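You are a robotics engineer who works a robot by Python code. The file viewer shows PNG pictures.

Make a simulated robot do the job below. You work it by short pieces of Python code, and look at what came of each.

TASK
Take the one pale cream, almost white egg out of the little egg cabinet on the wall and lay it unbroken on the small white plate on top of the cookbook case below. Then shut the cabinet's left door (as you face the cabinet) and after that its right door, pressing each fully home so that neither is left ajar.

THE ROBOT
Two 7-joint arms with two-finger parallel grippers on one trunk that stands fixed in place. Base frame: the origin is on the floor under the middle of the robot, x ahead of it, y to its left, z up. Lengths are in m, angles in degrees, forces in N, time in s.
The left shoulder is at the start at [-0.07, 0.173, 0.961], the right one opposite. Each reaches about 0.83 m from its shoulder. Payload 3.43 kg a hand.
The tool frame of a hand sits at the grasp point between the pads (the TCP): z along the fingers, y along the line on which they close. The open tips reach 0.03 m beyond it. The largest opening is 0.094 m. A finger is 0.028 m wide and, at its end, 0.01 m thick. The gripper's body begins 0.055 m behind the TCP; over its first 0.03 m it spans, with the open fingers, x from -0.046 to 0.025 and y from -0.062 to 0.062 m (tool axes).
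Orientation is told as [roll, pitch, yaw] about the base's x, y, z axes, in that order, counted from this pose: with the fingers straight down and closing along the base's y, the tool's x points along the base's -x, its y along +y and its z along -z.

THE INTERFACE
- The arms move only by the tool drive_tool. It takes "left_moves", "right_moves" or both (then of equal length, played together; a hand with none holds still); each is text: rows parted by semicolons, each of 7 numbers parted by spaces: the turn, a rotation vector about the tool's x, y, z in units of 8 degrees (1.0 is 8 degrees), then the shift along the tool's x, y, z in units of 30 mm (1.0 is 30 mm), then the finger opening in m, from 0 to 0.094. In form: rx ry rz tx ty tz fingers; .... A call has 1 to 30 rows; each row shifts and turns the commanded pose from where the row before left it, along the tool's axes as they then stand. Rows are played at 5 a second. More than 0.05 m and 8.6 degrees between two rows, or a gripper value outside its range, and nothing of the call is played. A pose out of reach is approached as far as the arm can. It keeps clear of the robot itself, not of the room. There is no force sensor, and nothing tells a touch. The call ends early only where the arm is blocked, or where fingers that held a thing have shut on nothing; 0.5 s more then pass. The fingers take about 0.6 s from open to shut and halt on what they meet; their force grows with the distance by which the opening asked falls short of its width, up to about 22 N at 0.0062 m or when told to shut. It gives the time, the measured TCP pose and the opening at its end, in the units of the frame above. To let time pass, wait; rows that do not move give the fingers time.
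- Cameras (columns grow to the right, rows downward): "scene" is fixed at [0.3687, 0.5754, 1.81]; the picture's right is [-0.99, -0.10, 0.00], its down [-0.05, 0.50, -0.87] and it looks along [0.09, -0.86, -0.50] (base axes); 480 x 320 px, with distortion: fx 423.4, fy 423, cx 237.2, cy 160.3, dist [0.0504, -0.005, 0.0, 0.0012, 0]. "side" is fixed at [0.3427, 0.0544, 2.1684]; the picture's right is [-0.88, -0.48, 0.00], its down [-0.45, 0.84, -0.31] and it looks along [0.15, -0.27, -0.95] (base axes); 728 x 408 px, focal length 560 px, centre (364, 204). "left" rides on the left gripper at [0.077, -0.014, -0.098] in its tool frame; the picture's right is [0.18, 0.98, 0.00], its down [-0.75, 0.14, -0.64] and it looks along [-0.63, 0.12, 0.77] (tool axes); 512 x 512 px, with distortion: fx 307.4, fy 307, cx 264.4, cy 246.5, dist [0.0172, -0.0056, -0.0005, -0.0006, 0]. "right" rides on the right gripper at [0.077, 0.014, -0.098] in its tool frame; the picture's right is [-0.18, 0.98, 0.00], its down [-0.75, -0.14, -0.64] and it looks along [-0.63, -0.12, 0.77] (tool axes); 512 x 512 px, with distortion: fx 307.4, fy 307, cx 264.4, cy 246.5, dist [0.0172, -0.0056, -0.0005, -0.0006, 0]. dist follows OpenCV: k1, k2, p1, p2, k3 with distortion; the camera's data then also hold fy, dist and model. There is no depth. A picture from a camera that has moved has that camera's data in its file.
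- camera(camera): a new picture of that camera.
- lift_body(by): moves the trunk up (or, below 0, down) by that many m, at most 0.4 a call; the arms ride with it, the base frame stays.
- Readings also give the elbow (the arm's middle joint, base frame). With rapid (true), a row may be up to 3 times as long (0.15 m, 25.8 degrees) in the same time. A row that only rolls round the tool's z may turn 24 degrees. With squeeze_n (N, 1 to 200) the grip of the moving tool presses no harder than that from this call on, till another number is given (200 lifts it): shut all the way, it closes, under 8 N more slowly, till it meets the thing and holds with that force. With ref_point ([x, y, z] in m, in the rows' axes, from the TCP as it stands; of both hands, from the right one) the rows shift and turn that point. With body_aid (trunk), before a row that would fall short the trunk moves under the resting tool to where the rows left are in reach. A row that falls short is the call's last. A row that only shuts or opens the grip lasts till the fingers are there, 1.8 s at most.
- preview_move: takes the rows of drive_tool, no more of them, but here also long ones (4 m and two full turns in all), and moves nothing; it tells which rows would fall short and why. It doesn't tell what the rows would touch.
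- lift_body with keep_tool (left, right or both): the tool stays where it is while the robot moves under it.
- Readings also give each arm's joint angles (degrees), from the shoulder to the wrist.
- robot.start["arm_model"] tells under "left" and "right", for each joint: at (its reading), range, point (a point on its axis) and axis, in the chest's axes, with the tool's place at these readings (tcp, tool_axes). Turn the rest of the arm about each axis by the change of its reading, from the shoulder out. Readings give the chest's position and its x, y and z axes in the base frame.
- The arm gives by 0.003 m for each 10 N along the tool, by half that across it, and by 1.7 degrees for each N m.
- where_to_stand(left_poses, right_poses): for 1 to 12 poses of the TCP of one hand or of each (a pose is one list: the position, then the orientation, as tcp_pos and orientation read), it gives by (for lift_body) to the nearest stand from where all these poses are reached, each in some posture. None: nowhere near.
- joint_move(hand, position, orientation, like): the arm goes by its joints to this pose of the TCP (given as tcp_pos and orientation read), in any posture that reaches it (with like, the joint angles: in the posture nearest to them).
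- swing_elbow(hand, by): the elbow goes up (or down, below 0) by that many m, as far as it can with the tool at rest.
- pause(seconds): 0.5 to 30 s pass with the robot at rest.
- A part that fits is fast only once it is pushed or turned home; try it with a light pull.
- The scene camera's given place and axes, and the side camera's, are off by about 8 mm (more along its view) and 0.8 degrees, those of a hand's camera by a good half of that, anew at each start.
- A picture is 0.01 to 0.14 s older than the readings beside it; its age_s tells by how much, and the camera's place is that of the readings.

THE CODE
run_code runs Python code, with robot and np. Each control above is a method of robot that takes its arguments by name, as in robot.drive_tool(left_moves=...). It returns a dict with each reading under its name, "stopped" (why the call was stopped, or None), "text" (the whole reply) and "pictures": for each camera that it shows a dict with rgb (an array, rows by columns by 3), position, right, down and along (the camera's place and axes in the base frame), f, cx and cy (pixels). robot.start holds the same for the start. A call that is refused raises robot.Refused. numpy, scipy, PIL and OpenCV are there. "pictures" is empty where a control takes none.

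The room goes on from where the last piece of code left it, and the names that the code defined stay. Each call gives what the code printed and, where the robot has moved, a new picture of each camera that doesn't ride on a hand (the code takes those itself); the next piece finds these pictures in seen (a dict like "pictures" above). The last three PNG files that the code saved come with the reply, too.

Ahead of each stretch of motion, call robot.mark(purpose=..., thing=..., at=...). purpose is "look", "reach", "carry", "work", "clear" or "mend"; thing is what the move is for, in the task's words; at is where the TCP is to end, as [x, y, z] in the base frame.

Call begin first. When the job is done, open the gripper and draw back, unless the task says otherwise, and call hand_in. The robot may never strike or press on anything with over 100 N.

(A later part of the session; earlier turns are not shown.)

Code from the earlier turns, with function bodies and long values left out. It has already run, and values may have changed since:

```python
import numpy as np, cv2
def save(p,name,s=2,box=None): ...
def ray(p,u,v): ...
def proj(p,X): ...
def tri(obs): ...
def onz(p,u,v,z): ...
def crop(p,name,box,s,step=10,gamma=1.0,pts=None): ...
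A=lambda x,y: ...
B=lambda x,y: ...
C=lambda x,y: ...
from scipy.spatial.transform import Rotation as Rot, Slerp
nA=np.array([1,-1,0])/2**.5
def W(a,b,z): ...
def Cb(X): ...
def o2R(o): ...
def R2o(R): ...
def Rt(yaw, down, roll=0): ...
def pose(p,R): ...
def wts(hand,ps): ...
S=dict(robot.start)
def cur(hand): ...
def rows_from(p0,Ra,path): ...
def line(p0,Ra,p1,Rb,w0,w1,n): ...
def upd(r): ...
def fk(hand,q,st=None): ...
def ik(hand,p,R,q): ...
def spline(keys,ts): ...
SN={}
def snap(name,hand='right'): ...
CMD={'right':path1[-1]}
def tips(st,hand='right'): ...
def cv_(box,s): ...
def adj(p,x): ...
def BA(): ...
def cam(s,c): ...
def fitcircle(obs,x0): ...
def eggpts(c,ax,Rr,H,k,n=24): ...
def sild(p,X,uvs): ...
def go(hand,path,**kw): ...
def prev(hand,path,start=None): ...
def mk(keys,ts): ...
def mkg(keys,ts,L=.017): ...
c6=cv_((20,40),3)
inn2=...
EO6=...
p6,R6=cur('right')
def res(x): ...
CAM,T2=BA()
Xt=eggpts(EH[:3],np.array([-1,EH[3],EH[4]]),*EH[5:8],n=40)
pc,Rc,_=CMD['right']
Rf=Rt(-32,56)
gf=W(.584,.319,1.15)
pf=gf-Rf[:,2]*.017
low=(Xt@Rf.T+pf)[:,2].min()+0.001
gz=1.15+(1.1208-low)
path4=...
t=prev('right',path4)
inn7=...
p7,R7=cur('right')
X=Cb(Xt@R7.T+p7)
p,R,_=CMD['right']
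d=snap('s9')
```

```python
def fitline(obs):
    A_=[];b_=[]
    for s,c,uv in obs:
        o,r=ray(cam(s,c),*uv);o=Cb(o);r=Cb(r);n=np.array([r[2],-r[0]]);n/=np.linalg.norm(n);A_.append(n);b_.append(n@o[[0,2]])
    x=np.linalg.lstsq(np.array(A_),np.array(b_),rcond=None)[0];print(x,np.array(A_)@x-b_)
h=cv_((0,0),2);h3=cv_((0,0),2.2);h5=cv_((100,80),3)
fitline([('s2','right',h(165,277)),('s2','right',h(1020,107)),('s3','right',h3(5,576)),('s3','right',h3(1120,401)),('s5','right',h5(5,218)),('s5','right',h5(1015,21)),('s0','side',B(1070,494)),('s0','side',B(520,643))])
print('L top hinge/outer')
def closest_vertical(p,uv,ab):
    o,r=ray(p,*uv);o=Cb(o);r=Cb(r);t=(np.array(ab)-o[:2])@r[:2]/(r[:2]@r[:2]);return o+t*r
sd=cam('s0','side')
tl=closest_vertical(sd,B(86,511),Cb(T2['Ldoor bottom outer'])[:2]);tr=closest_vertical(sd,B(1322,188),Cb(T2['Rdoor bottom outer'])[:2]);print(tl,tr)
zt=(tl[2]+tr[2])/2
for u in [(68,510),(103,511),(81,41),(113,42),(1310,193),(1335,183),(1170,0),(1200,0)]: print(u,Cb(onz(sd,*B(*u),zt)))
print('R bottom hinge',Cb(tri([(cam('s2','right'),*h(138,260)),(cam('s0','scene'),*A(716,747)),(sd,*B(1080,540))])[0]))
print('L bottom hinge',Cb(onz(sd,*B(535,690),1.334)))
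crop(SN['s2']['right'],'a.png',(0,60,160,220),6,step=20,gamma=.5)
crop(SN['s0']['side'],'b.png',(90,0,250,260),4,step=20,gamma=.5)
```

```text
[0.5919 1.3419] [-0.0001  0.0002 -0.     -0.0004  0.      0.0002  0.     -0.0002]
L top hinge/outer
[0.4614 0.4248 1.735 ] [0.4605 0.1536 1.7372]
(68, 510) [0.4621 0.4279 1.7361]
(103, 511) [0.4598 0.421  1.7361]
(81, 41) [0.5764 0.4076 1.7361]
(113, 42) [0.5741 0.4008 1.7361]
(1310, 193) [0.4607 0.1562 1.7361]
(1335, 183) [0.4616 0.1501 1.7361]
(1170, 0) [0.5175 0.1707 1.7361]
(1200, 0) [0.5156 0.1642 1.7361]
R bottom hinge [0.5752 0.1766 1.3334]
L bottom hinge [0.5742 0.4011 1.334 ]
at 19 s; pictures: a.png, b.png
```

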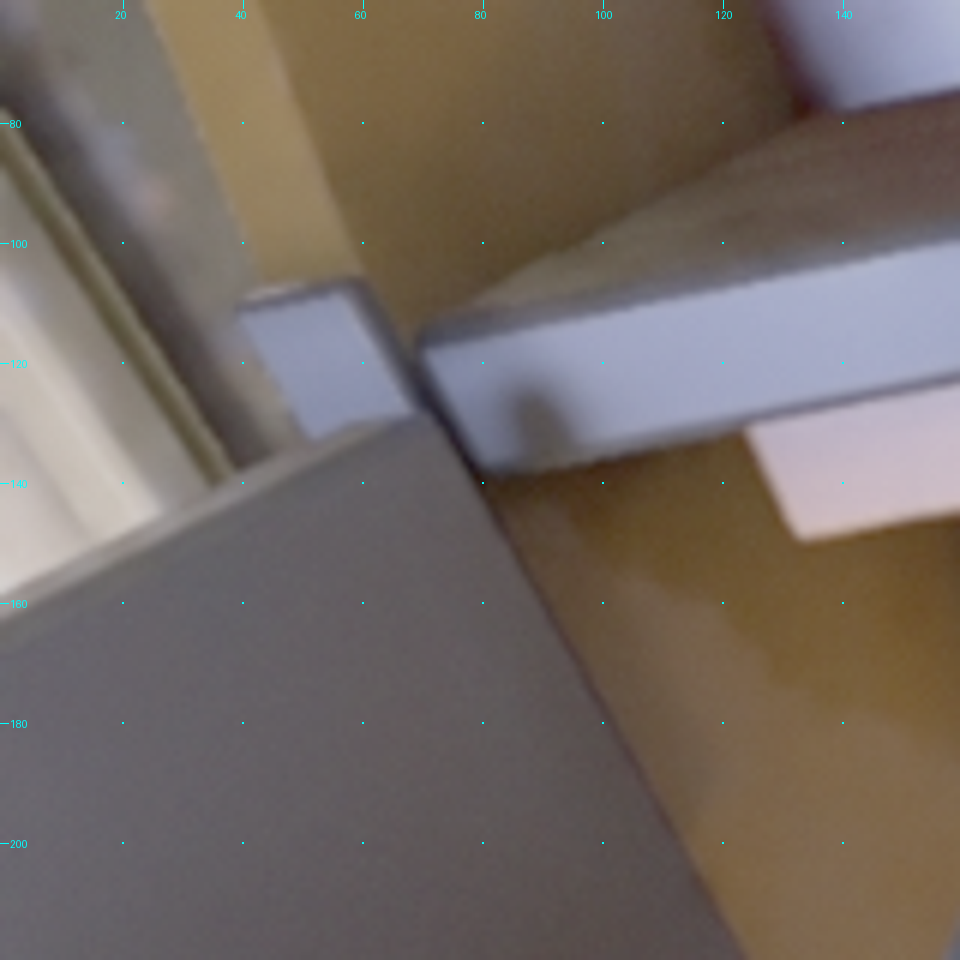

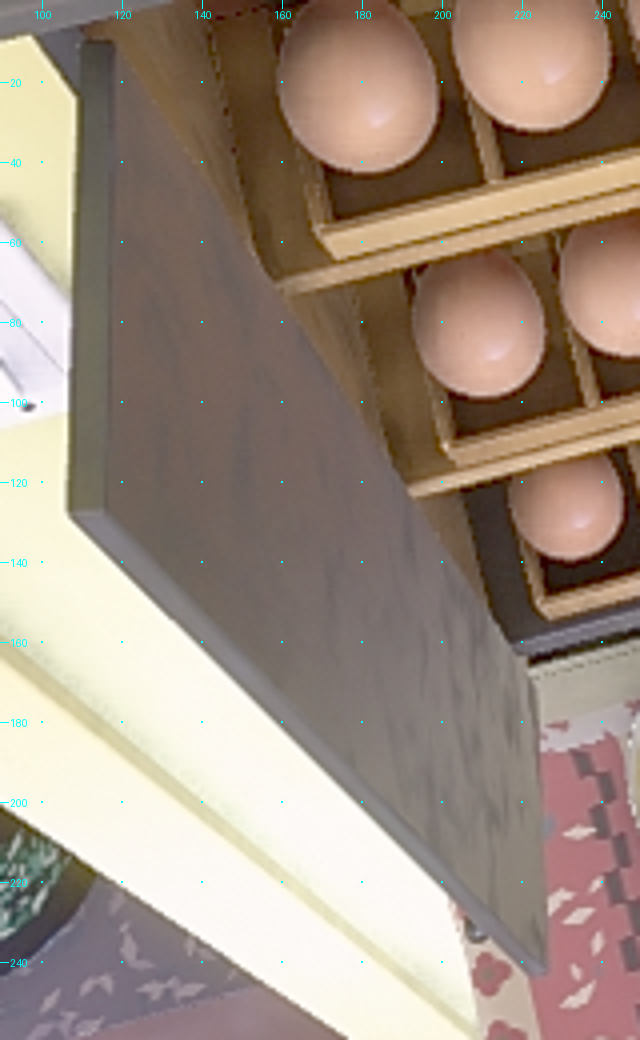

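```python
HL=np.array([.577,.4075]);HR=np.array([.577,.1725])
def dvec(side,th):
    t=np.radians(th);s=1 if side=='L' else -1
    return np.array([-np.sin(t),-s*np.cos(t)]),np.array([-np.cos(t),s*np.sin(t)])
def doorpts(side,th):
    d,n=dvec(side,th);H=HL if side=='L' else HR
    P=[W(*(H+d*r-n*k),z) for r in np.linspace(0,.117,14) for k in (0,.007) for z in np.linspace(1.334,1.6,40)]
    P+=[W(*(H+d*.105+n*k),z) for k in (.008,.018) for z in (1.355,1.368)]
    return np.array(P)
def boxd(X,lo,hi): return np.linalg.norm(np.maximum(np.maximum(np.array(lo)-X,X-np.array(hi)),0),axis=1).min()
def clear(p,R,w,pts,X):
    Y=(X-p)@R
    f=min(boxd(Y,[-.014,-w/2-.01,0],[.014,w/2+.01,.03]),boxd(Y,[-.015,-w/2-.018,-.055],[.015,w/2+.018,.003]))
    b=min(boxd(Y,[-.055,-.062,-.16],[.045,.062,-.055]),np.linalg.norm(Y-[.085,0,-.105],axis=1).min()-.04,np.linalg.norm(Y-[0,0,-.205],axis=1).min()-.065)
    e,wr=pts[3],pts[5];t=np.clip((X-e)@(wr-e)/((wr-e)@(wr-e)),0,1);a=np.linalg.norm(X-e-t[:,None]*(wr-e),axis=1).min()-.05
    return np.round([f,b,a],3)
def report(hand,path,X,q=None,start=None):
    q=S[hand+'_joint angles'] if q is None else q; pp,RR=(start or CMD[hand])[:2]
    for i,(P_,R_,w) in enumerate(path):
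        q,e,pts=ik(hand,P_,R_,q)
        print(Cb(P_).round(3),'%.3f %.1f'%(np.linalg.norm(P_-pp),np.degrees(Rot.from_matrix(RR.T@R_).magnitude())),q.round(0),'%.4f'%e,'%.3f'%np.linalg.norm(pts[5]-pts[1]),clear(P_,R_,w,pts,X(i) if callable(X) else X)); pp,RR=P_,R_
    return q
def pushpose(side,th,yaw,dn,gap=0,r=.085,z=1.405):
    d,n=dvec(side,th);H=HL if side=='L' else HR;R=Rt(yaw,dn);N=W(*n,0)
    hh=.0095*abs(R[:,1]@N)+.0135*abs(R[:,0]@N)
    return (W(*(H+d*r+n*(hh+gap)),z)-R[:,2]*.03,R,0.0)
p,R,_=CMD['right'];c0=Cb(p)
path5=mk([[*c0,-32,56,0,.062],[.556,.3125,1.186,-32,55,0,.068],[.51,.295,1.225,-31,50,0,.06],[.42,.235,1.275,-27,38,0,.03],[.37,.15,1.34,-23,25,0,0],[.385,.10,1.395,-22,17,0,0]],[0,3,6,10,14,17])
qr=report('right',path5,np.vstack([doorpts('R',101),doorpts('L',100)]))
print(prev('right',path5))
ths=np.linspace(101,0,11)
pr=[pushpose('R',101,-22,15,.012)]+[pushpose('R',t,-40+18*t/101,10+5*t/101) for t in ths]
report('right',pr,lambda i:doorpts('R',ths[max(i-1,0)]),qr,path5[-1])
CMD['left']=(*cur('left'),.094)
pl0=pushpose('L',100,-58,-10,.015)
wl0=Cb(CMD['left'][0]-CMD['left'][1][:,2]*.205);wl1=Cb(pl0[0]-pl0[1][:,2]*.205);print(wl0,wl1)
K=spline([[*wl0,0,90,.094],[.15,.42,1.39,-32,55,.05],[.205,.485,1.375,-54,15,0],[.235,.498,1.367,-58,-5,0],[*wl1,-58,-10,0]],[0,7,13,16,18])
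pathL=[(W(*k[:3])+Rt(k[3],k[4])[:,2]*.205,Rt(k[3],k[4]),k[5]) for k in K]
ql=report('left',pathL,doorpts('L',100))
pl=[pushpose('L',t,-43-15*t/100,-10) for t in np.linspace(100,0,11)]
report('left',pl,lambda i:doorpts('L',100-10*i),ql,pathL[-1])
print(prev('left',pathL+pl))
```

```text
[0.571 0.316 1.168] 0.008 0.1 [ -8.  50.  32.  31. -71.  83.  48.] 0.0001 0.616 [0.121 0.044 0.03 ]
[0.564 0.315 1.176] 0.011 0.4 [ -8.  49.  32.  33. -71.  83.  50.] 0.0002 0.614 [0.114 0.044 0.029]
[0.556 0.312 1.186] 0.013 0.5 [ -8.  47.  32.  36. -71.  84.  51.] 0.0000 0.611 [0.107 0.046 0.03 ]
[0.544 0.309 1.198] 0.017 1.1 [ -8.  43.  32.  42. -71.  83.  54.] 0.0000 0.605 [0.1   0.049 0.035]
[0.528 0.303 1.211] 0.022 1.9 [ -8.  39.  32.  49. -71.  82.  58.] 0.0000 0.593 [0.097 0.056 0.044]
[0.51  0.295 1.225] 0.024 2.2 [ -8.  34.  32.  57. -72.  81.  61.] 0.0000 0.580 [0.096 0.06  0.058]
[0.489 0.284 1.237] 0.027 2.6 [ -8.  29.  33.  65. -72.  80.  66.] 0.0000 0.561 [0.086 0.054 0.075]
[0.464 0.27  1.249] 0.031 3.2 [ -7.  23.  33.  74. -73.  79.  70.] 0.0000 0.538 [0.075 0.046 0.098]
[0.44  0.253 1.262] 0.032 3.5 [ -7.  17.  34.  82. -73.  77.  73.] 0.0000 0.513 [0.07  0.036 0.123]
[0.42  0.235 1.275] 0.030 3.4 [ -7.  12.  35.  89. -74.  76.  76.] 0.0000 0.493 [0.067 0.035 0.146]
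[0.403 0.215 1.29 ] 0.030 3.4 [ -7.   6.  36.  94. -74.  74.  77.] 0.0000 0.474 [0.061 0.051 0.167]
[0.387 0.193 1.306] 0.032 3.6 [ -7.   0.  36.  99. -74.  73.  77.] 0.0000 0.456 [0.059 0.074 0.189]
[0.375 0.17  1.323] 0.031 3.5 [ -7.  -6.  36. 103. -73.  70.  76.] 0.0000 0.442 [0.055 0.097 0.21 ]
[0.37 0.15 1.34] 0.027 3.2 [ -7. -11.  35. 105. -72.  68.  74.] 0.0000 0.433 [0.057 0.112 0.223]
[0.371 0.132 1.358] 0.025 2.9 [ -7. -15.  33. 106. -72.  65.  72.] 0.0000 0.430 [0.059 0.121 0.231]
[0.376 0.115 1.376] 0.025 2.7 [ -7. -18.  31. 106. -72.  63.  69.] 0.0000 0.430 [0.06  0.127 0.237]
[0.385 0.1   1.395] 0.026 2.5 [ -7. -21.  29. 105. -72.  60.  66.] 0.0000 0.435 [0.058 0.127 0.237]
every row is in reach
[0.471 0.123 1.413] 0.091 2.0 [ -4. -11.  22.  93. -76.  52.  61.] 0.0000 0.478 [0.01  0.041 0.152]
[0.469 0.135 1.413] 0.012 0.0 [ -5.  -9.  24.  92. -77.  54.  62.] 0.0000 0.482 [0.    0.039 0.148]
[0.465 0.151 1.413] 0.016 1.9 [ -5.  -6.  27.  91. -81.  58.  66.] 0.0000 0.487 [0.001 0.042 0.152]
[0.464 0.167 1.412] 0.016 1.9 [ -6.  -2.  29.  89. -85.  62.  69.] 0.0000 0.494 [0.001 0.046 0.156]
[0.466 0.183 1.412] 0.016 1.9 [ -7.   2.  31.  86. -89.  67.  71.] 0.0000 0.503 [0.001 0.05  0.16 ]
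[0.47  0.199 1.412] 0.016 1.9 [ -8.   6.  32.  82. -93.  70.  72.] 0.0000 0.514 [0.    0.054 0.165]
[0.478 0.213 1.411] 0.017 1.9 [-10.  11.  32.  78. -96.  73.  73.] 0.0000 0.525 [0.001 0.058 0.169]
[0.488 0.227 1.411] 0.017 1.9 [-11.  15.  32.  74. -99.  75.  72.] 0.0000 0.538 [0.001 0.063 0.173]
[0.5   0.238 1.411] 0.017 1.9 [ -12.   19.   31.   69. -102.   76.   72.] 0.0000 0.551 [0.001 0.067 0.177]
[0.514 0.246 1.411] 0.017 1.9 [ -13.   22.   31.   64. -104.   77.   71.] 0.0000 0.563 [0.001 0.071 0.179]
[0.53  0.252 1.41 ] 0.017 1.9 [ -14.   26.   30.   59. -106.   77.   69.] 0.0000 0.575 [0.001 0.075 0.18 ]
[0.544 0.255 1.41 ] 0.015 1.9 [ -15.   29.   29.   54. -107.   77.   68.] 0.0000 0.584 [0.001 0.072 0.183]
[0.0874 0.3333 1.406 ] [0.2721 0.4986 1.3642]
[0.108 0.356 1.199] 0.031 6.6 [-22.  -1.  -0.  94. -21.  87.  16.] 0.0000 0.477 [0.332 0.29  0.322]
[0.131 0.377 1.199] 0.031 6.6 [-21.   2.  -1.  91. -22.  82.  10.] 0.0000 0.486 [0.314 0.273 0.311]
[0.156 0.396 1.2  ] 0.031 6.7 [-21.   4.  -2.  88. -21.  77.   4.] 0.0000 0.495 [0.295 0.254 0.3  ]
[0.182 0.413 1.203] 0.031 6.8 [-20.   7.  -2.  85. -19.  72.  -2.] 0.0000 0.505 [0.275 0.234 0.29 ]
[0.209 0.427 1.207] 0.031 6.9 [-18.   9.  -2.  82. -17.  67.  -8.] 0.0000 0.515 [0.253 0.214 0.28 ]
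[0.237 0.438 1.214] 0.031 6.9 [-17.  12.  -1.  79. -13.  63. -15.] 0.0000 0.525 [0.229 0.194 0.27 ]
[0.265 0.446 1.222] 0.030 7.0 [-15.  14.   0.  75.  -8.  59. -21.] 0.0000 0.535 [0.203 0.175 0.261]
[0.292 0.453 1.233] 0.030 7.3 [-12.  17.   2.  71.  -3.  55. -28.] 0.0000 0.545 [0.176 0.158 0.252]
[0.319 0.456 1.247] 0.030 7.8 [-10.  20.   5.  67.   3.  53. -36.] 0.0000 0.556 [0.146 0.142 0.244]
[0.344 0.458 1.263] 0.030 8.0 [ -7.  24.   9.  63.  10.  51. -43.] 0.0000 0.567 [0.116 0.129 0.236]
[0.366 0.457 1.282] 0.029 7.9 [ -4.  27.  13.  58.  16.  50. -50.] 0.0000 0.578 [0.085 0.119 0.228]
[0.385 0.456 1.301] 0.028 7.6 [ -2.  31.  18.  53.  21.  49. -55.] 0.0000 0.587 [0.056 0.11  0.221]
[0.401 0.454 1.322] 0.026 7.2 [ -1.  34.  22.  48.  25.  49. -59.] 0.0000 0.596 [0.033 0.103 0.213]
[0.414 0.453 1.345] 0.026 7.6 [ -1.  38.  26.  43.  29.  48. -64.] 0.0001 0.603 [0.021 0.099 0.206]
[0.424 0.452 1.368] 0.025 7.5 [ -1.  42.  30.  37.  33.  47. -67.] 0.0001 0.610 [0.013 0.097 0.198]
[0.434 0.452 1.385] 0.019 5.3 [ -3.  46.  32.  30.  34.  48. -69.] 0.0002 0.618 [0.008 0.083 0.187]
[0.449 0.453 1.395] 0.018 3.2 [ -9.  54.  30.  13.  32.  52. -65.] 0.0024 0.624 [0.011 0.066 0.172]
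[0.469 0.453 1.4  ] 0.020 1.8 [ -8.  52.  31.  20.  36.  45. -70.] 0.0126 0.624 [0.008 0.045 0.155]
[0.466 0.438 1.4  ] 0.015 0.0 [-10.  53.  29.  17.  36.  47. -68.] 0.0047 0.624 [0.    0.044 0.151]
[0.463 0.423 1.4  ] 0.016 1.5 [ -6.  46.  32.  33.  40.  39. -74.] 0.0000 0.614 [0.    0.047 0.153]
[0.463 0.407 1.4  ] 0.016 1.5 [ -4.  42.  35.  44.  42.  31. -79.] 0.0000 0.602 [0.001 0.049 0.156]
[0.465 0.392 1.4  ] 0.016 1.5 [ -3.  40.  38.  50.  44.  26. -82.] 0.0000 0.591 [0.001 0.052 0.159]
[0.47  0.376 1.4  ] 0.016 1.5 [ -3.  38.  40.  55.  46.  20. -84.] 0.0000 0.584 [0.    0.055 0.16 ]
[0.477 0.362 1.4  ] 0.016 1.5 [ -4.  38.  41.  57.  46.  16. -85.] 0.0000 0.579 [0.001 0.056 0.161]
[0.487 0.349 1.4  ] 0.016 1.5 [ -6.  39.  41.  58.  46.  12. -86.] 0.0000 0.578 [0.001 0.056 0.161]
[0.499 0.338 1.4  ] 0.016 1.5 [-10.  40.  39.  57.  45.   9. -85.] 0.0000 0.580 [0.002 0.057 0.162]
[0.513 0.33  1.4  ] 0.016 1.5 [-14.  41.  35.  54.  45.   7. -84.] 0.0001 0.585 [0.002 0.058 0.164]
[0.529 0.324 1.4  ] 0.016 1.5 [-19.  43.  29.  50.  44.   6. -81.] 0.0001 0.592 [0.001 0.059 0.165]
[0.545 0.321 1.4  ] 0.016 1.5 [-25.  46.  21.  43.  44.   7. -76.] 0.0000 0.602 [0.001 0.061 0.166]
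left hand would fall short: row 17, 18, 27, 28, 29 (row 17: the arm is stretched; short by 0.005 m and 1.0 degrees; no clear posture reaches the last pose from here; with body_aid the robot looks for a place from which the rows are in reach)
at 19 s; pictures: scene, side
```

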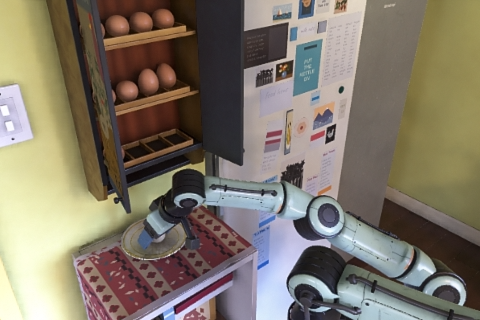

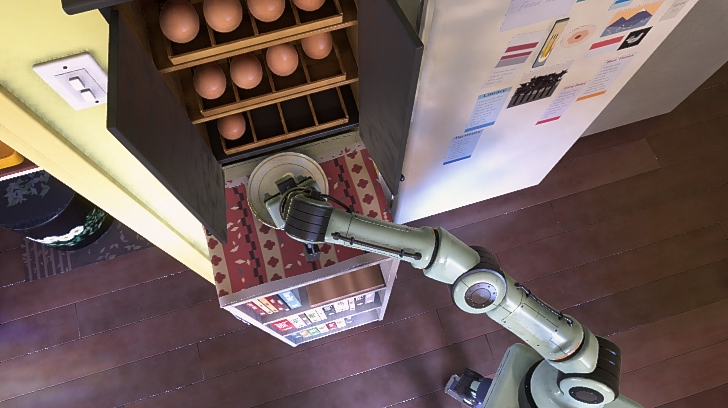

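```python
robot.mark(purpose='clear',thing='pale cream egg',at=[float(v) for v in path5[-1][0]])
go('right',path5,squeeze_n=200)
d=snap('s10')
def planL(y0,d0,y1,d1,r0,r1,z):
    pl0=pushpose('L',100,y0,d0,.014,r0,z)
    wl1=Cb(pl0[0]-pl0[1][:,2]*.205)
    K=spline([[*wl0,0,90,.094],[.14,.41,1.39,-30,55,.05],[.19,wl1[1]-.004,1.372,y0+3,13,0],[.225,wl1[1]+.004,wl1[2]+.004,y0,d0+4,0],[*wl1,y0,d0,0]],[0,7,13,16,18])
    pathL=[(W(*k[:3])+Rt(k[3],k[4])[:,2]*.205,Rt(k[3],k[4]),k[5]) for k in K]
    pl=[pushpose('L',t,y1+(y0-y1)*t/100,d1+(d0-d1)*t/100,0,r1+(r0-r1)*t/100,z) for t in np.linspace(100,0,11)]
    return pathL,pl
CMD['left']=(*cur('left'),.094)
pathL,pl=planL(-52,-10,-48,-10,.092,.088,1.40)
ql=report('left',pathL,doorpts('L',100))
report('left',pl,lambda i:doorpts('L',100-10*i),ql,pathL[-1])
print(prev('left',pathL+pl))
crop(d['scene'],'a.png',(110,190,210,280),7,gamma=.8)
save(d['right'],'b.png',2)
```

```text
stopped None t 23.2 at [0.3836 0.0996 1.3959] err [-0.0014 -0.0004  0.0009] [-0.05 -0.1   0.32] w 0.0003 [-3.7, -21.0, 31.0, 104.5, -70.7, 58.8, 65.5] [-0.0487, 0.0005, 1.0635]
[0.106 0.354 1.2  ] 0.028 6.3 [-22.  -1.  -0.  94. -21.  87.  17.] 0.0000 0.475 [0.334 0.292 0.324]
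[0.127 0.374 1.199] 0.029 6.4 [-22.   1.  -1.  92. -22.  82.  11.] 0.0000 0.483 [0.318 0.277 0.315]
[0.15  0.391 1.2  ] 0.029 6.5 [-21.   3.  -2.  89. -21.  77.   5.] 0.0000 0.491 [0.3   0.26  0.306]
[0.174 0.407 1.203] 0.029 6.6 [-20.   5.  -2.  87. -20.  72.  -1.] 0.0000 0.499 [0.282 0.241 0.297]
[0.2   0.42  1.207] 0.030 6.7 [-19.   7.  -2.  84. -18.  67.  -6.] 0.0000 0.507 [0.261 0.222 0.288]
[0.227 0.432 1.214] 0.030 6.8 [-18.  10.  -2.  82. -14.  62. -12.] 0.0000 0.515 [0.237 0.203 0.279]
[0.254 0.44  1.222] 0.029 6.9 [-16.  12.  -1.  79. -10.  57. -18.] 0.0000 0.524 [0.212 0.185 0.271]
[0.28  0.448 1.233] 0.030 7.3 [-14.  14.   1.  76.  -4.  53. -25.] 0.0000 0.533 [0.184 0.168 0.263]
[0.307 0.453 1.248] 0.031 7.9 [-11.  17.   4.  72.   3.  49. -33.] 0.0000 0.542 [0.153 0.153 0.255]
[0.332 0.457 1.265] 0.031 8.1 [ -8.  20.   7.  69.  10.  46. -41.] 0.0000 0.552 [0.122 0.14  0.248]
[0.354 0.458 1.285] 0.030 8.1 [ -4.  22.  12.  65.  17.  44. -49.] 0.0000 0.561 [0.091 0.13  0.241]
[0.373 0.458 1.305] 0.028 7.8 [ -2.  25.  17.  61.  24.  42. -56.] 0.0000 0.570 [0.064 0.122 0.234]
[0.389 0.457 1.326] 0.026 7.1 [  0.  28.  21.  58.  29.  40. -61.] 0.0000 0.577 [0.044 0.115 0.225]
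[0.403 0.456 1.348] 0.026 7.3 [  2.  32.  26.  54.  34.  38. -67.] 0.0000 0.584 [0.032 0.109 0.216]
[0.415 0.454 1.37 ] 0.025 7.1 [  3.  35.  31.  51.  39.  36. -73.] 0.0000 0.591 [0.022 0.103 0.205]
[0.427 0.454 1.385] 0.019 4.8 [  2.  38.  34.  46.  40.  35. -76.] 0.0000 0.598 [0.013 0.087 0.192]
[0.443 0.453 1.392] 0.017 2.7 [ -1.  42.  34.  40.  40.  35. -76.] 0.0001 0.606 [0.013 0.069 0.176]
[0.461 0.45  1.395] 0.019 1.3 [ -6.  47.  32.  31.  38.  36. -74.] 0.0000 0.616 [0.004 0.049 0.156]
[0.459 0.437 1.395] 0.014 0.0 [ -3.  43.  35.  40.  40.  32. -77.] 0.0000 0.607 [0.    0.05  0.156]
[0.456 0.421 1.395] 0.016 0.4 [ -1.  40.  38.  48.  43.  27. -81.] 0.0000 0.595 [0.    0.052 0.158]
[0.456 0.404 1.395] 0.016 0.4 [  0.  38.  41.  54.  45.  23. -84.] 0.0000 0.585 [0.002 0.054 0.16 ]
[0.459 0.388 1.395] 0.016 0.4 [  1.  38.  43.  58.  46.  19. -86.] 0.0000 0.578 [0.002 0.056 0.163]
[0.465 0.373 1.395] 0.016 0.4 [  0.  37.  45.  60.  47.  16. -88.] 0.0000 0.573 [0.002 0.059 0.164]
[0.473 0.359 1.395] 0.017 0.4 [ -1.  38.  45.  61.  47.  13. -88.] 0.0000 0.571 [0.002 0.06  0.164]
[0.484 0.346 1.395] 0.017 0.4 [ -4.  39.  44.  60.  46.  11. -88.] 0.0000 0.573 [0.002 0.06  0.164]
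[0.498 0.336 1.395] 0.017 0.4 [ -8.  40.  42.  58.  45.  10. -87.] 0.0000 0.577 [0.002 0.06  0.164]
[0.513 0.328 1.395] 0.017 0.4 [-12.  42.  38.  54.  45.  10. -85.] 0.0001 0.585 [0.001 0.06  0.165]
[0.529 0.323 1.395] 0.017 0.4 [-17.  44.  32.  48.  44.  11. -81.] 0.0001 0.595 [0.001 0.061 0.166]
[0.545 0.321 1.395] 0.016 0.4 [-22.  48.  25.  41.  42.  14. -76.] 0.0002 0.606 [0.    0.063 0.168]
every row is in reach
at 23 s; pictures: scene, side, a.png, b.png
```

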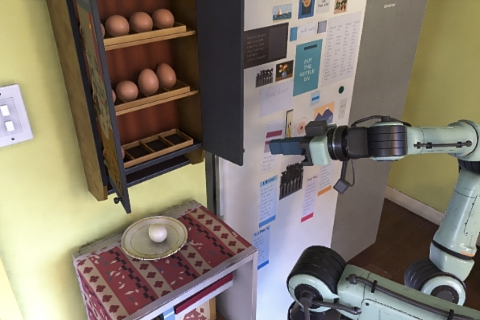

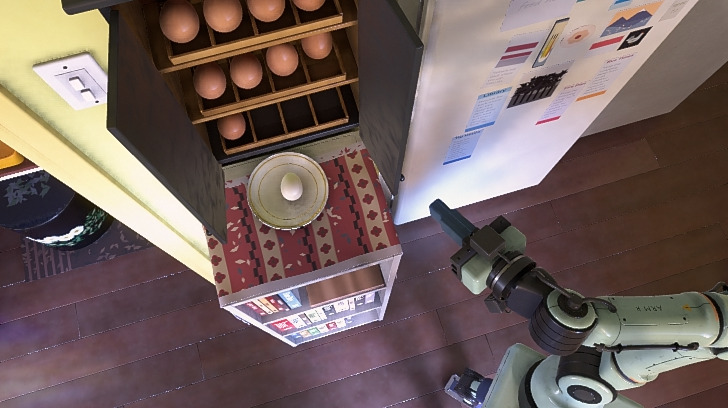

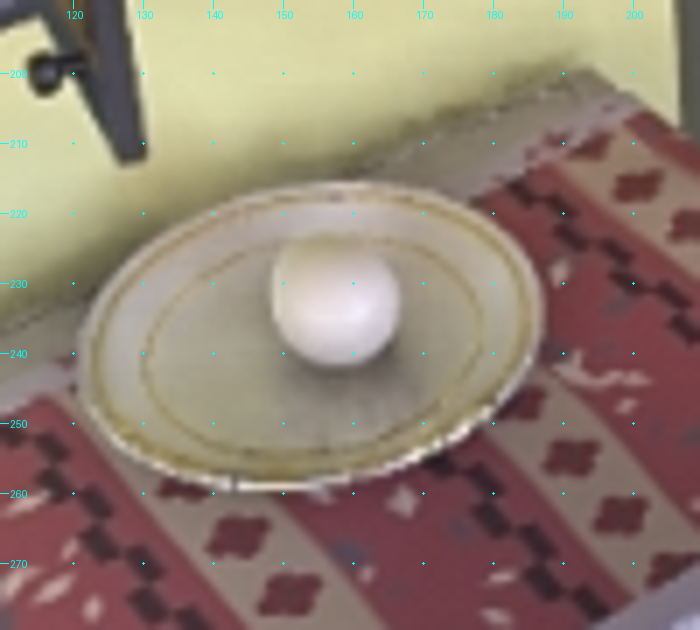

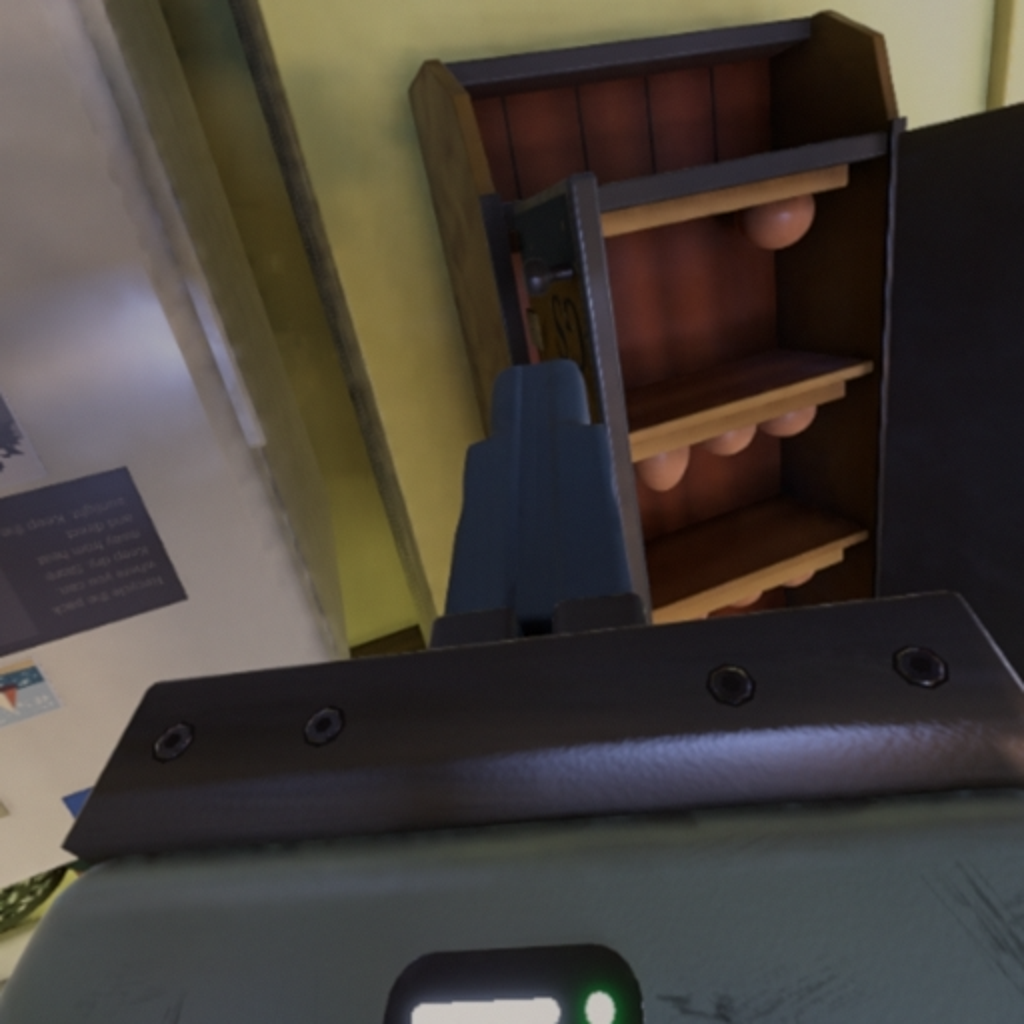

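```python
def PL(t,gap=0): return pushpose('L',t,-47-5*t/100,-10,gap,.088+.004*t/100,1.40)
pl=[PL(t) for t in [100,94,86,77,68,59,50,41,33,25,18,12,8,6]]
print(prev('left',pathL+pl[::2]))
robot.mark(purpose='reach',thing="cabinet's left door",at=[float(v) for v in pathL[-1][0]])
r=go('left',pathL)
d=snap('s11','left');save(d['side'],'a.png',2)
if r['stopped'] is None and np.linalg.norm(cur('left')[0]-pathL[-1][0])<.005:
    robot.mark(purpose='work',thing="cabinet's left door",at=[float(v) for v in PL(0)[0]])
    go('left',pl)
    d=snap('s12','left'); d['right']=robot.camera(camera='right')['pictures']['right']
    save(d['left'],'b.png',2);save(d['right'],'c.png',2)
```

```text
every row is in reach
stopped None t 27.4 at [0.4604 0.4495 1.3918] err [-0.0008 -0.0008 -0.003 ] [ 0.09  0.1  -0.12] w 0.0 [-4.7, 47.5, 34.4, 31.5, 35.4, 36.0, -72.8] [-0.0488, 0.0005, 1.0635]
stopped None t 30.6 at [0.5343 0.321  1.3953] err [-0.001  -0.0002  0.0005] [ 0.09  0.   -0.07] w 0.0 [-18.2, 45.6, 31.5, 46.4, 39.0, 10.1, -77.1] [-0.0487, 0.0004, 1.0635]
at 31 s; pictures: scene, side, a.png, b.png, c.png
```

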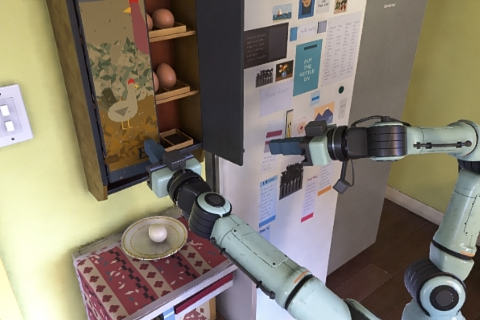

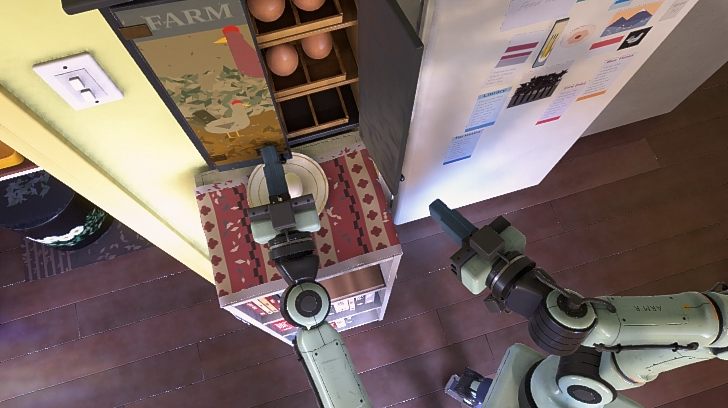

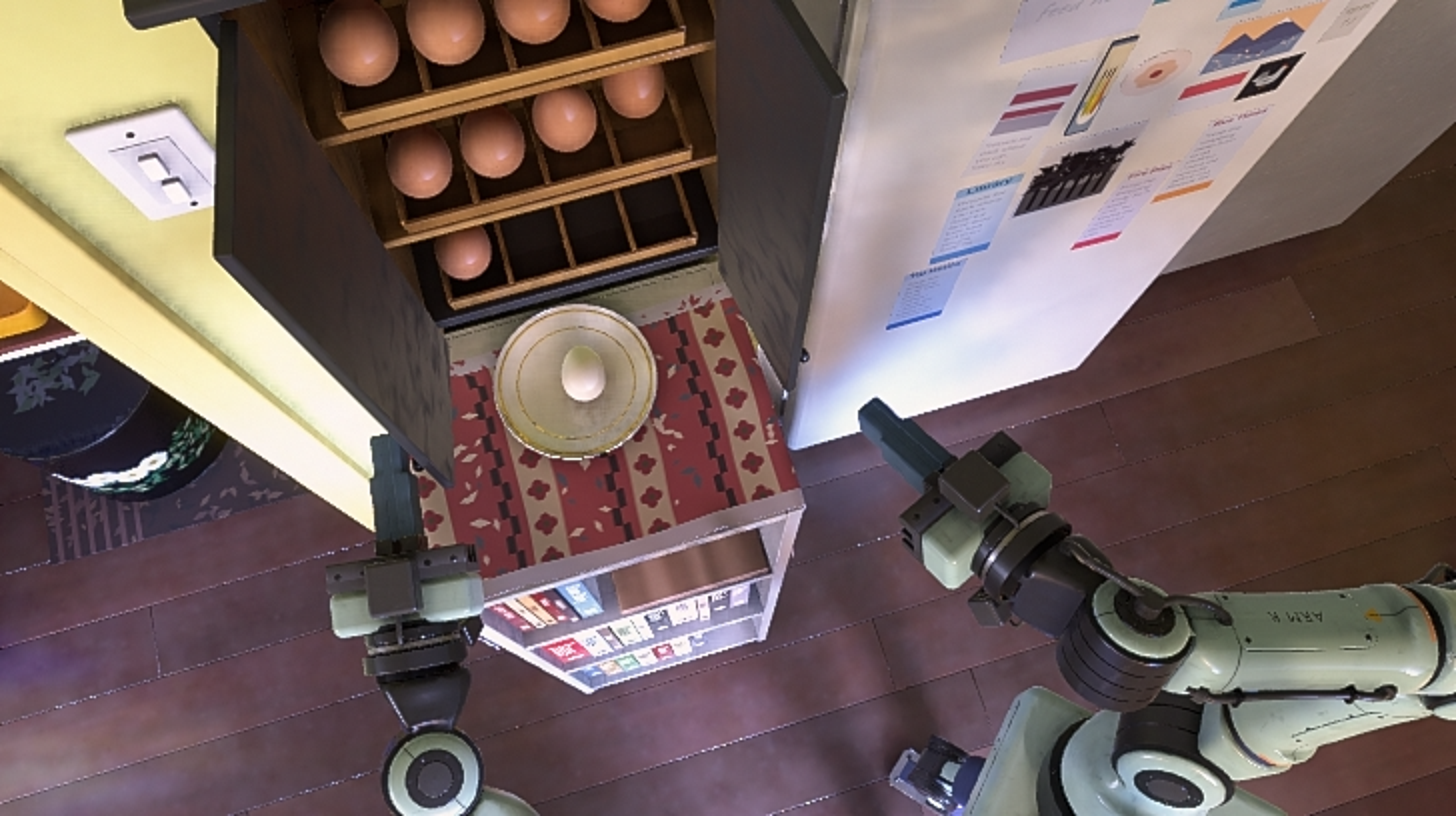

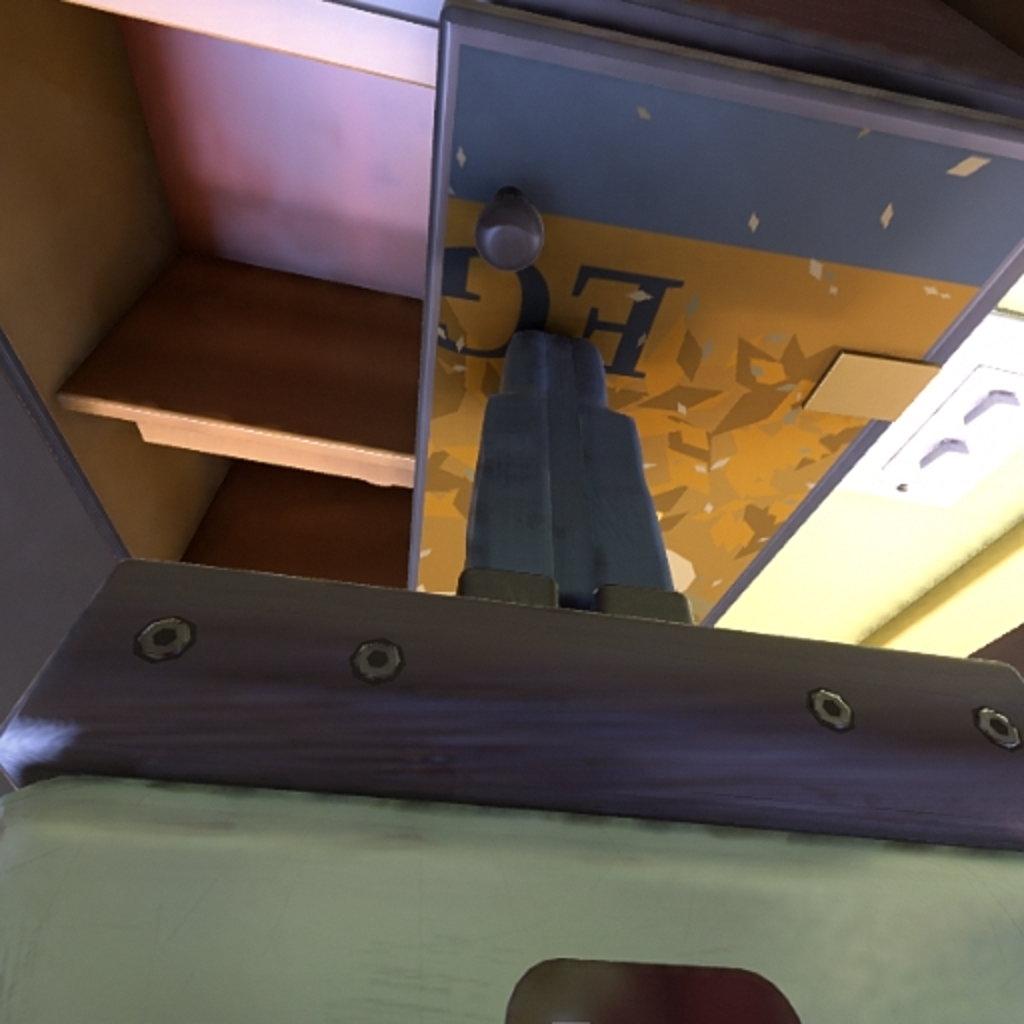

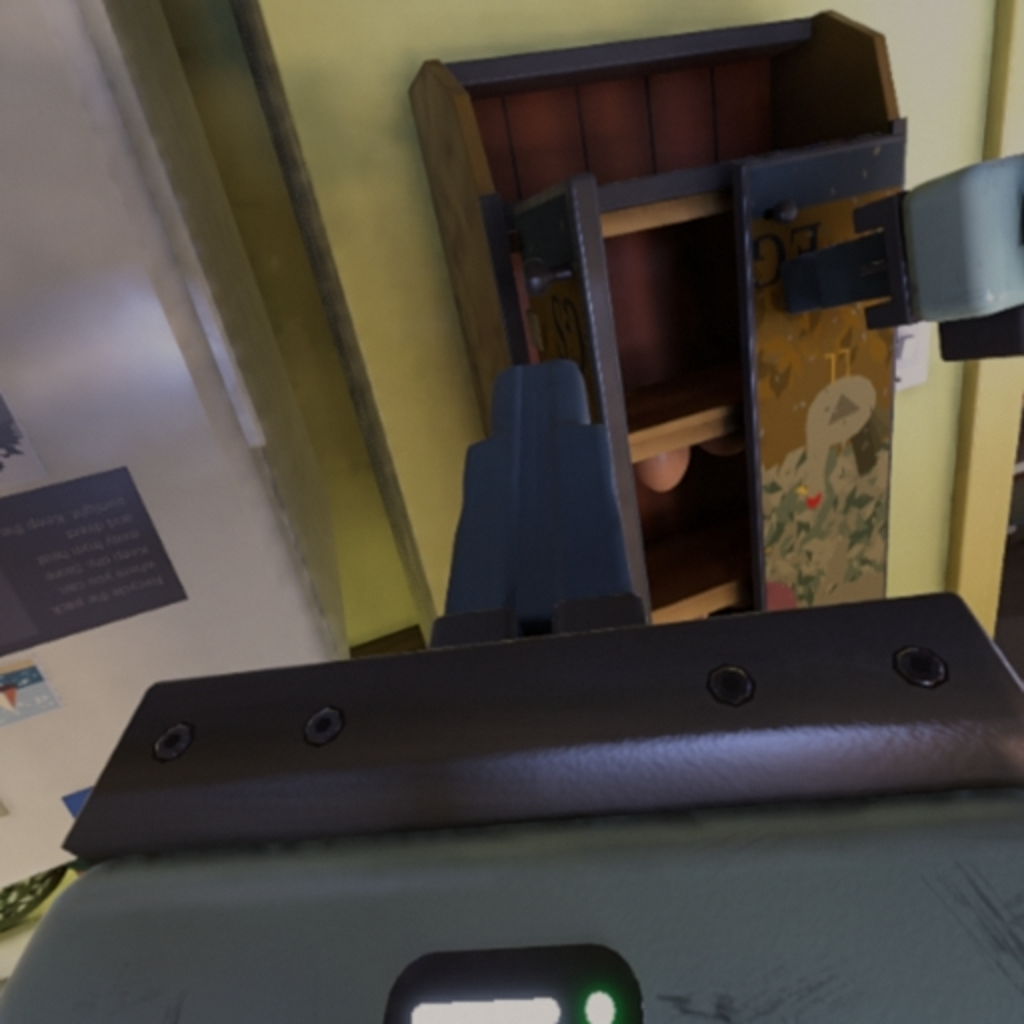

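```python
d=SN['s12']
crop(d['side'],'a.png',(90,0,310,190),6,step=20,gamma=.55)
for u,z in [((448,22),1.334),((1020,138),1.334),((450,198),1.362),((982,288),1.362)]: print(Cb(onz(d['left'],*h(*u),z)))
print(Cb(tips(S,'left')))
print('knob',Cb(tri([(d['left'],*h(510,236)),(cam('s12','right'),*h(787,211))])[0]))
print('corner',Cb(tri([(d['left'],*h(447,15)),(cam('s12','right'),*h(743,165))])[0]))
```

```text
[0.5891 0.2914 1.334 ]
[0.6058 0.4144 1.334 ]
[0.5814 0.2953 1.362 ]
[0.5944 0.4231 1.362 ]
[[0.5614 0.3199 1.4143]
 [0.5662 0.3197 1.3867]
 [0.5614 0.3199 1.4143]
 [0.5662 0.3197 1.3867]]
knob [0.5592 0.3099 1.3571]
corner [0.572  0.2941 1.3307]
at 31 s; pictures: a.png
```

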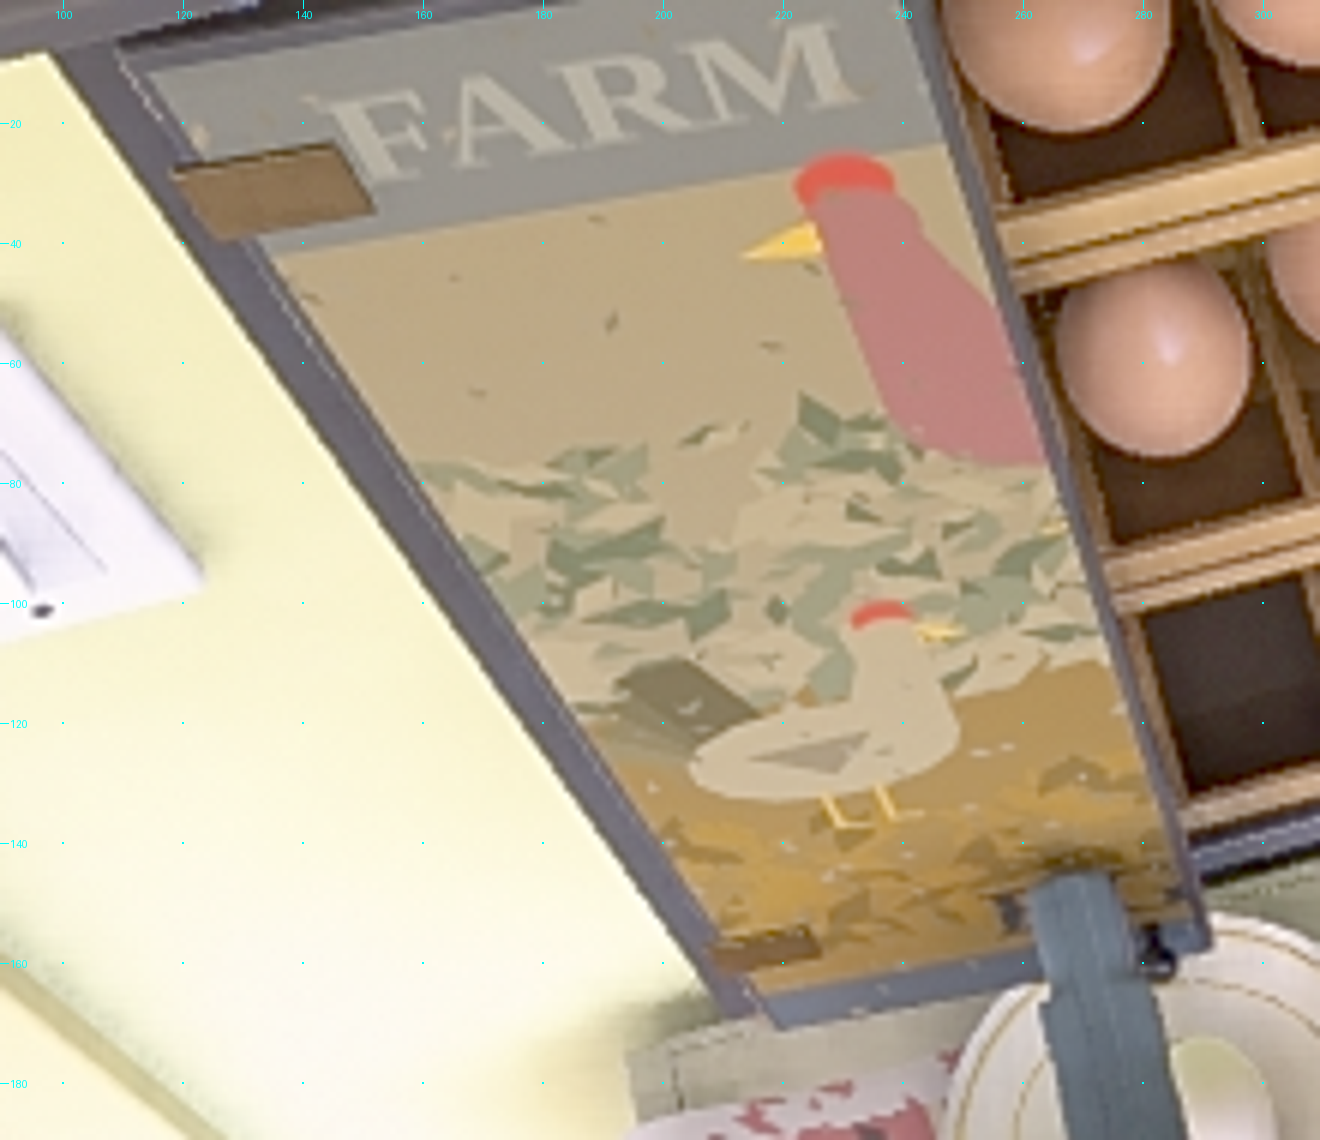

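```python
def band_angle(s,u0,u1,v0,v1,z=1.69):
    # the painted band's lower edge in the side picture
    im=np.array(SN[s]['side']['rgb']).astype(float); g=cv2.GaussianBlur(im[...,0]-im[...,2],(0,0),.8); pts=[]
    for u in range(u0,u1):
        vc=v0+(v1-v0)*(u-u0)/(u1-u0); lo=max(int(vc-9),0);col=np.diff(g[lo:int(vc+7),u]);i=col.argmax()
        if 1<i<len(col)-2:
            w=np.maximum(col[i-2:i+3],0);pts.append((u,lo+.5+(w*np.arange(i-2,i+3)).sum()/w.sum()))
    X=np.array([Cb(onz(cam(s,'side'),*p_,z)) for p_ in pts]);ok=np.ones(len(X),bool)
    for _ in range(5):
        c=np.polyfit(X[ok,1],X[ok,0],1);e=np.abs(np.polyval(c,X[:,1])-X[:,0]);ok=e<max(2*np.median(e),.0003)
    return np.degrees(np.arctan(c[0])),np.polyval(c,[.29,.32,.405]),ok.sum()
print(band_angle('s12',140,218,41,28))
print('shelf edge',Cb(onz(sd,*B(283,287),1.603)),Cb(onz(sd,*B(1068,84),1.603)))
p,R,_=CMD['left']
pth=[(p+nA*s,R,0) for s in (.004,.0075,.0105,.013,.013)]
print(prev('left',pth))
robot.mark(purpose='work',thing="cabinet's left door",at=[float(v) for v in pth[-1][0]])
go('left',pth)
d=snap('s13','left'); d['right']=robot.camera(camera='right')['pictures']['right']
print(band_angle('s13',140,218,41,23))
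crop(d['side'],'a.png',(90,0,310,190),6,step=20,gamma=.55);save(d['left'],'b.png',2)
```

```text
(np.float64(5.077664833764148), array([0.5621, 0.5647, 0.5723]), np.int64(78))
shelf edge [0.5942 0.4047 1.603 ] [0.5957 0.1729 1.603 ]
every row is in reach
stopped None t 31.7 at [0.5443 0.3189 1.3946] err [-0.004  -0.0023 -0.0002] [ 0.2   0.1  -0.05] w 0.0 [-22.1, 48.3, 25.9, 40.0, 37.8, 13.0, -72.9] [-0.0499, 0.0019, 1.0628]
(np.float64(-0.19284316741519544), array([0.5729, 0.5728, 0.5725]), np.int64(77))
at 32 s; pictures: scene, side, a.png, b.png
```

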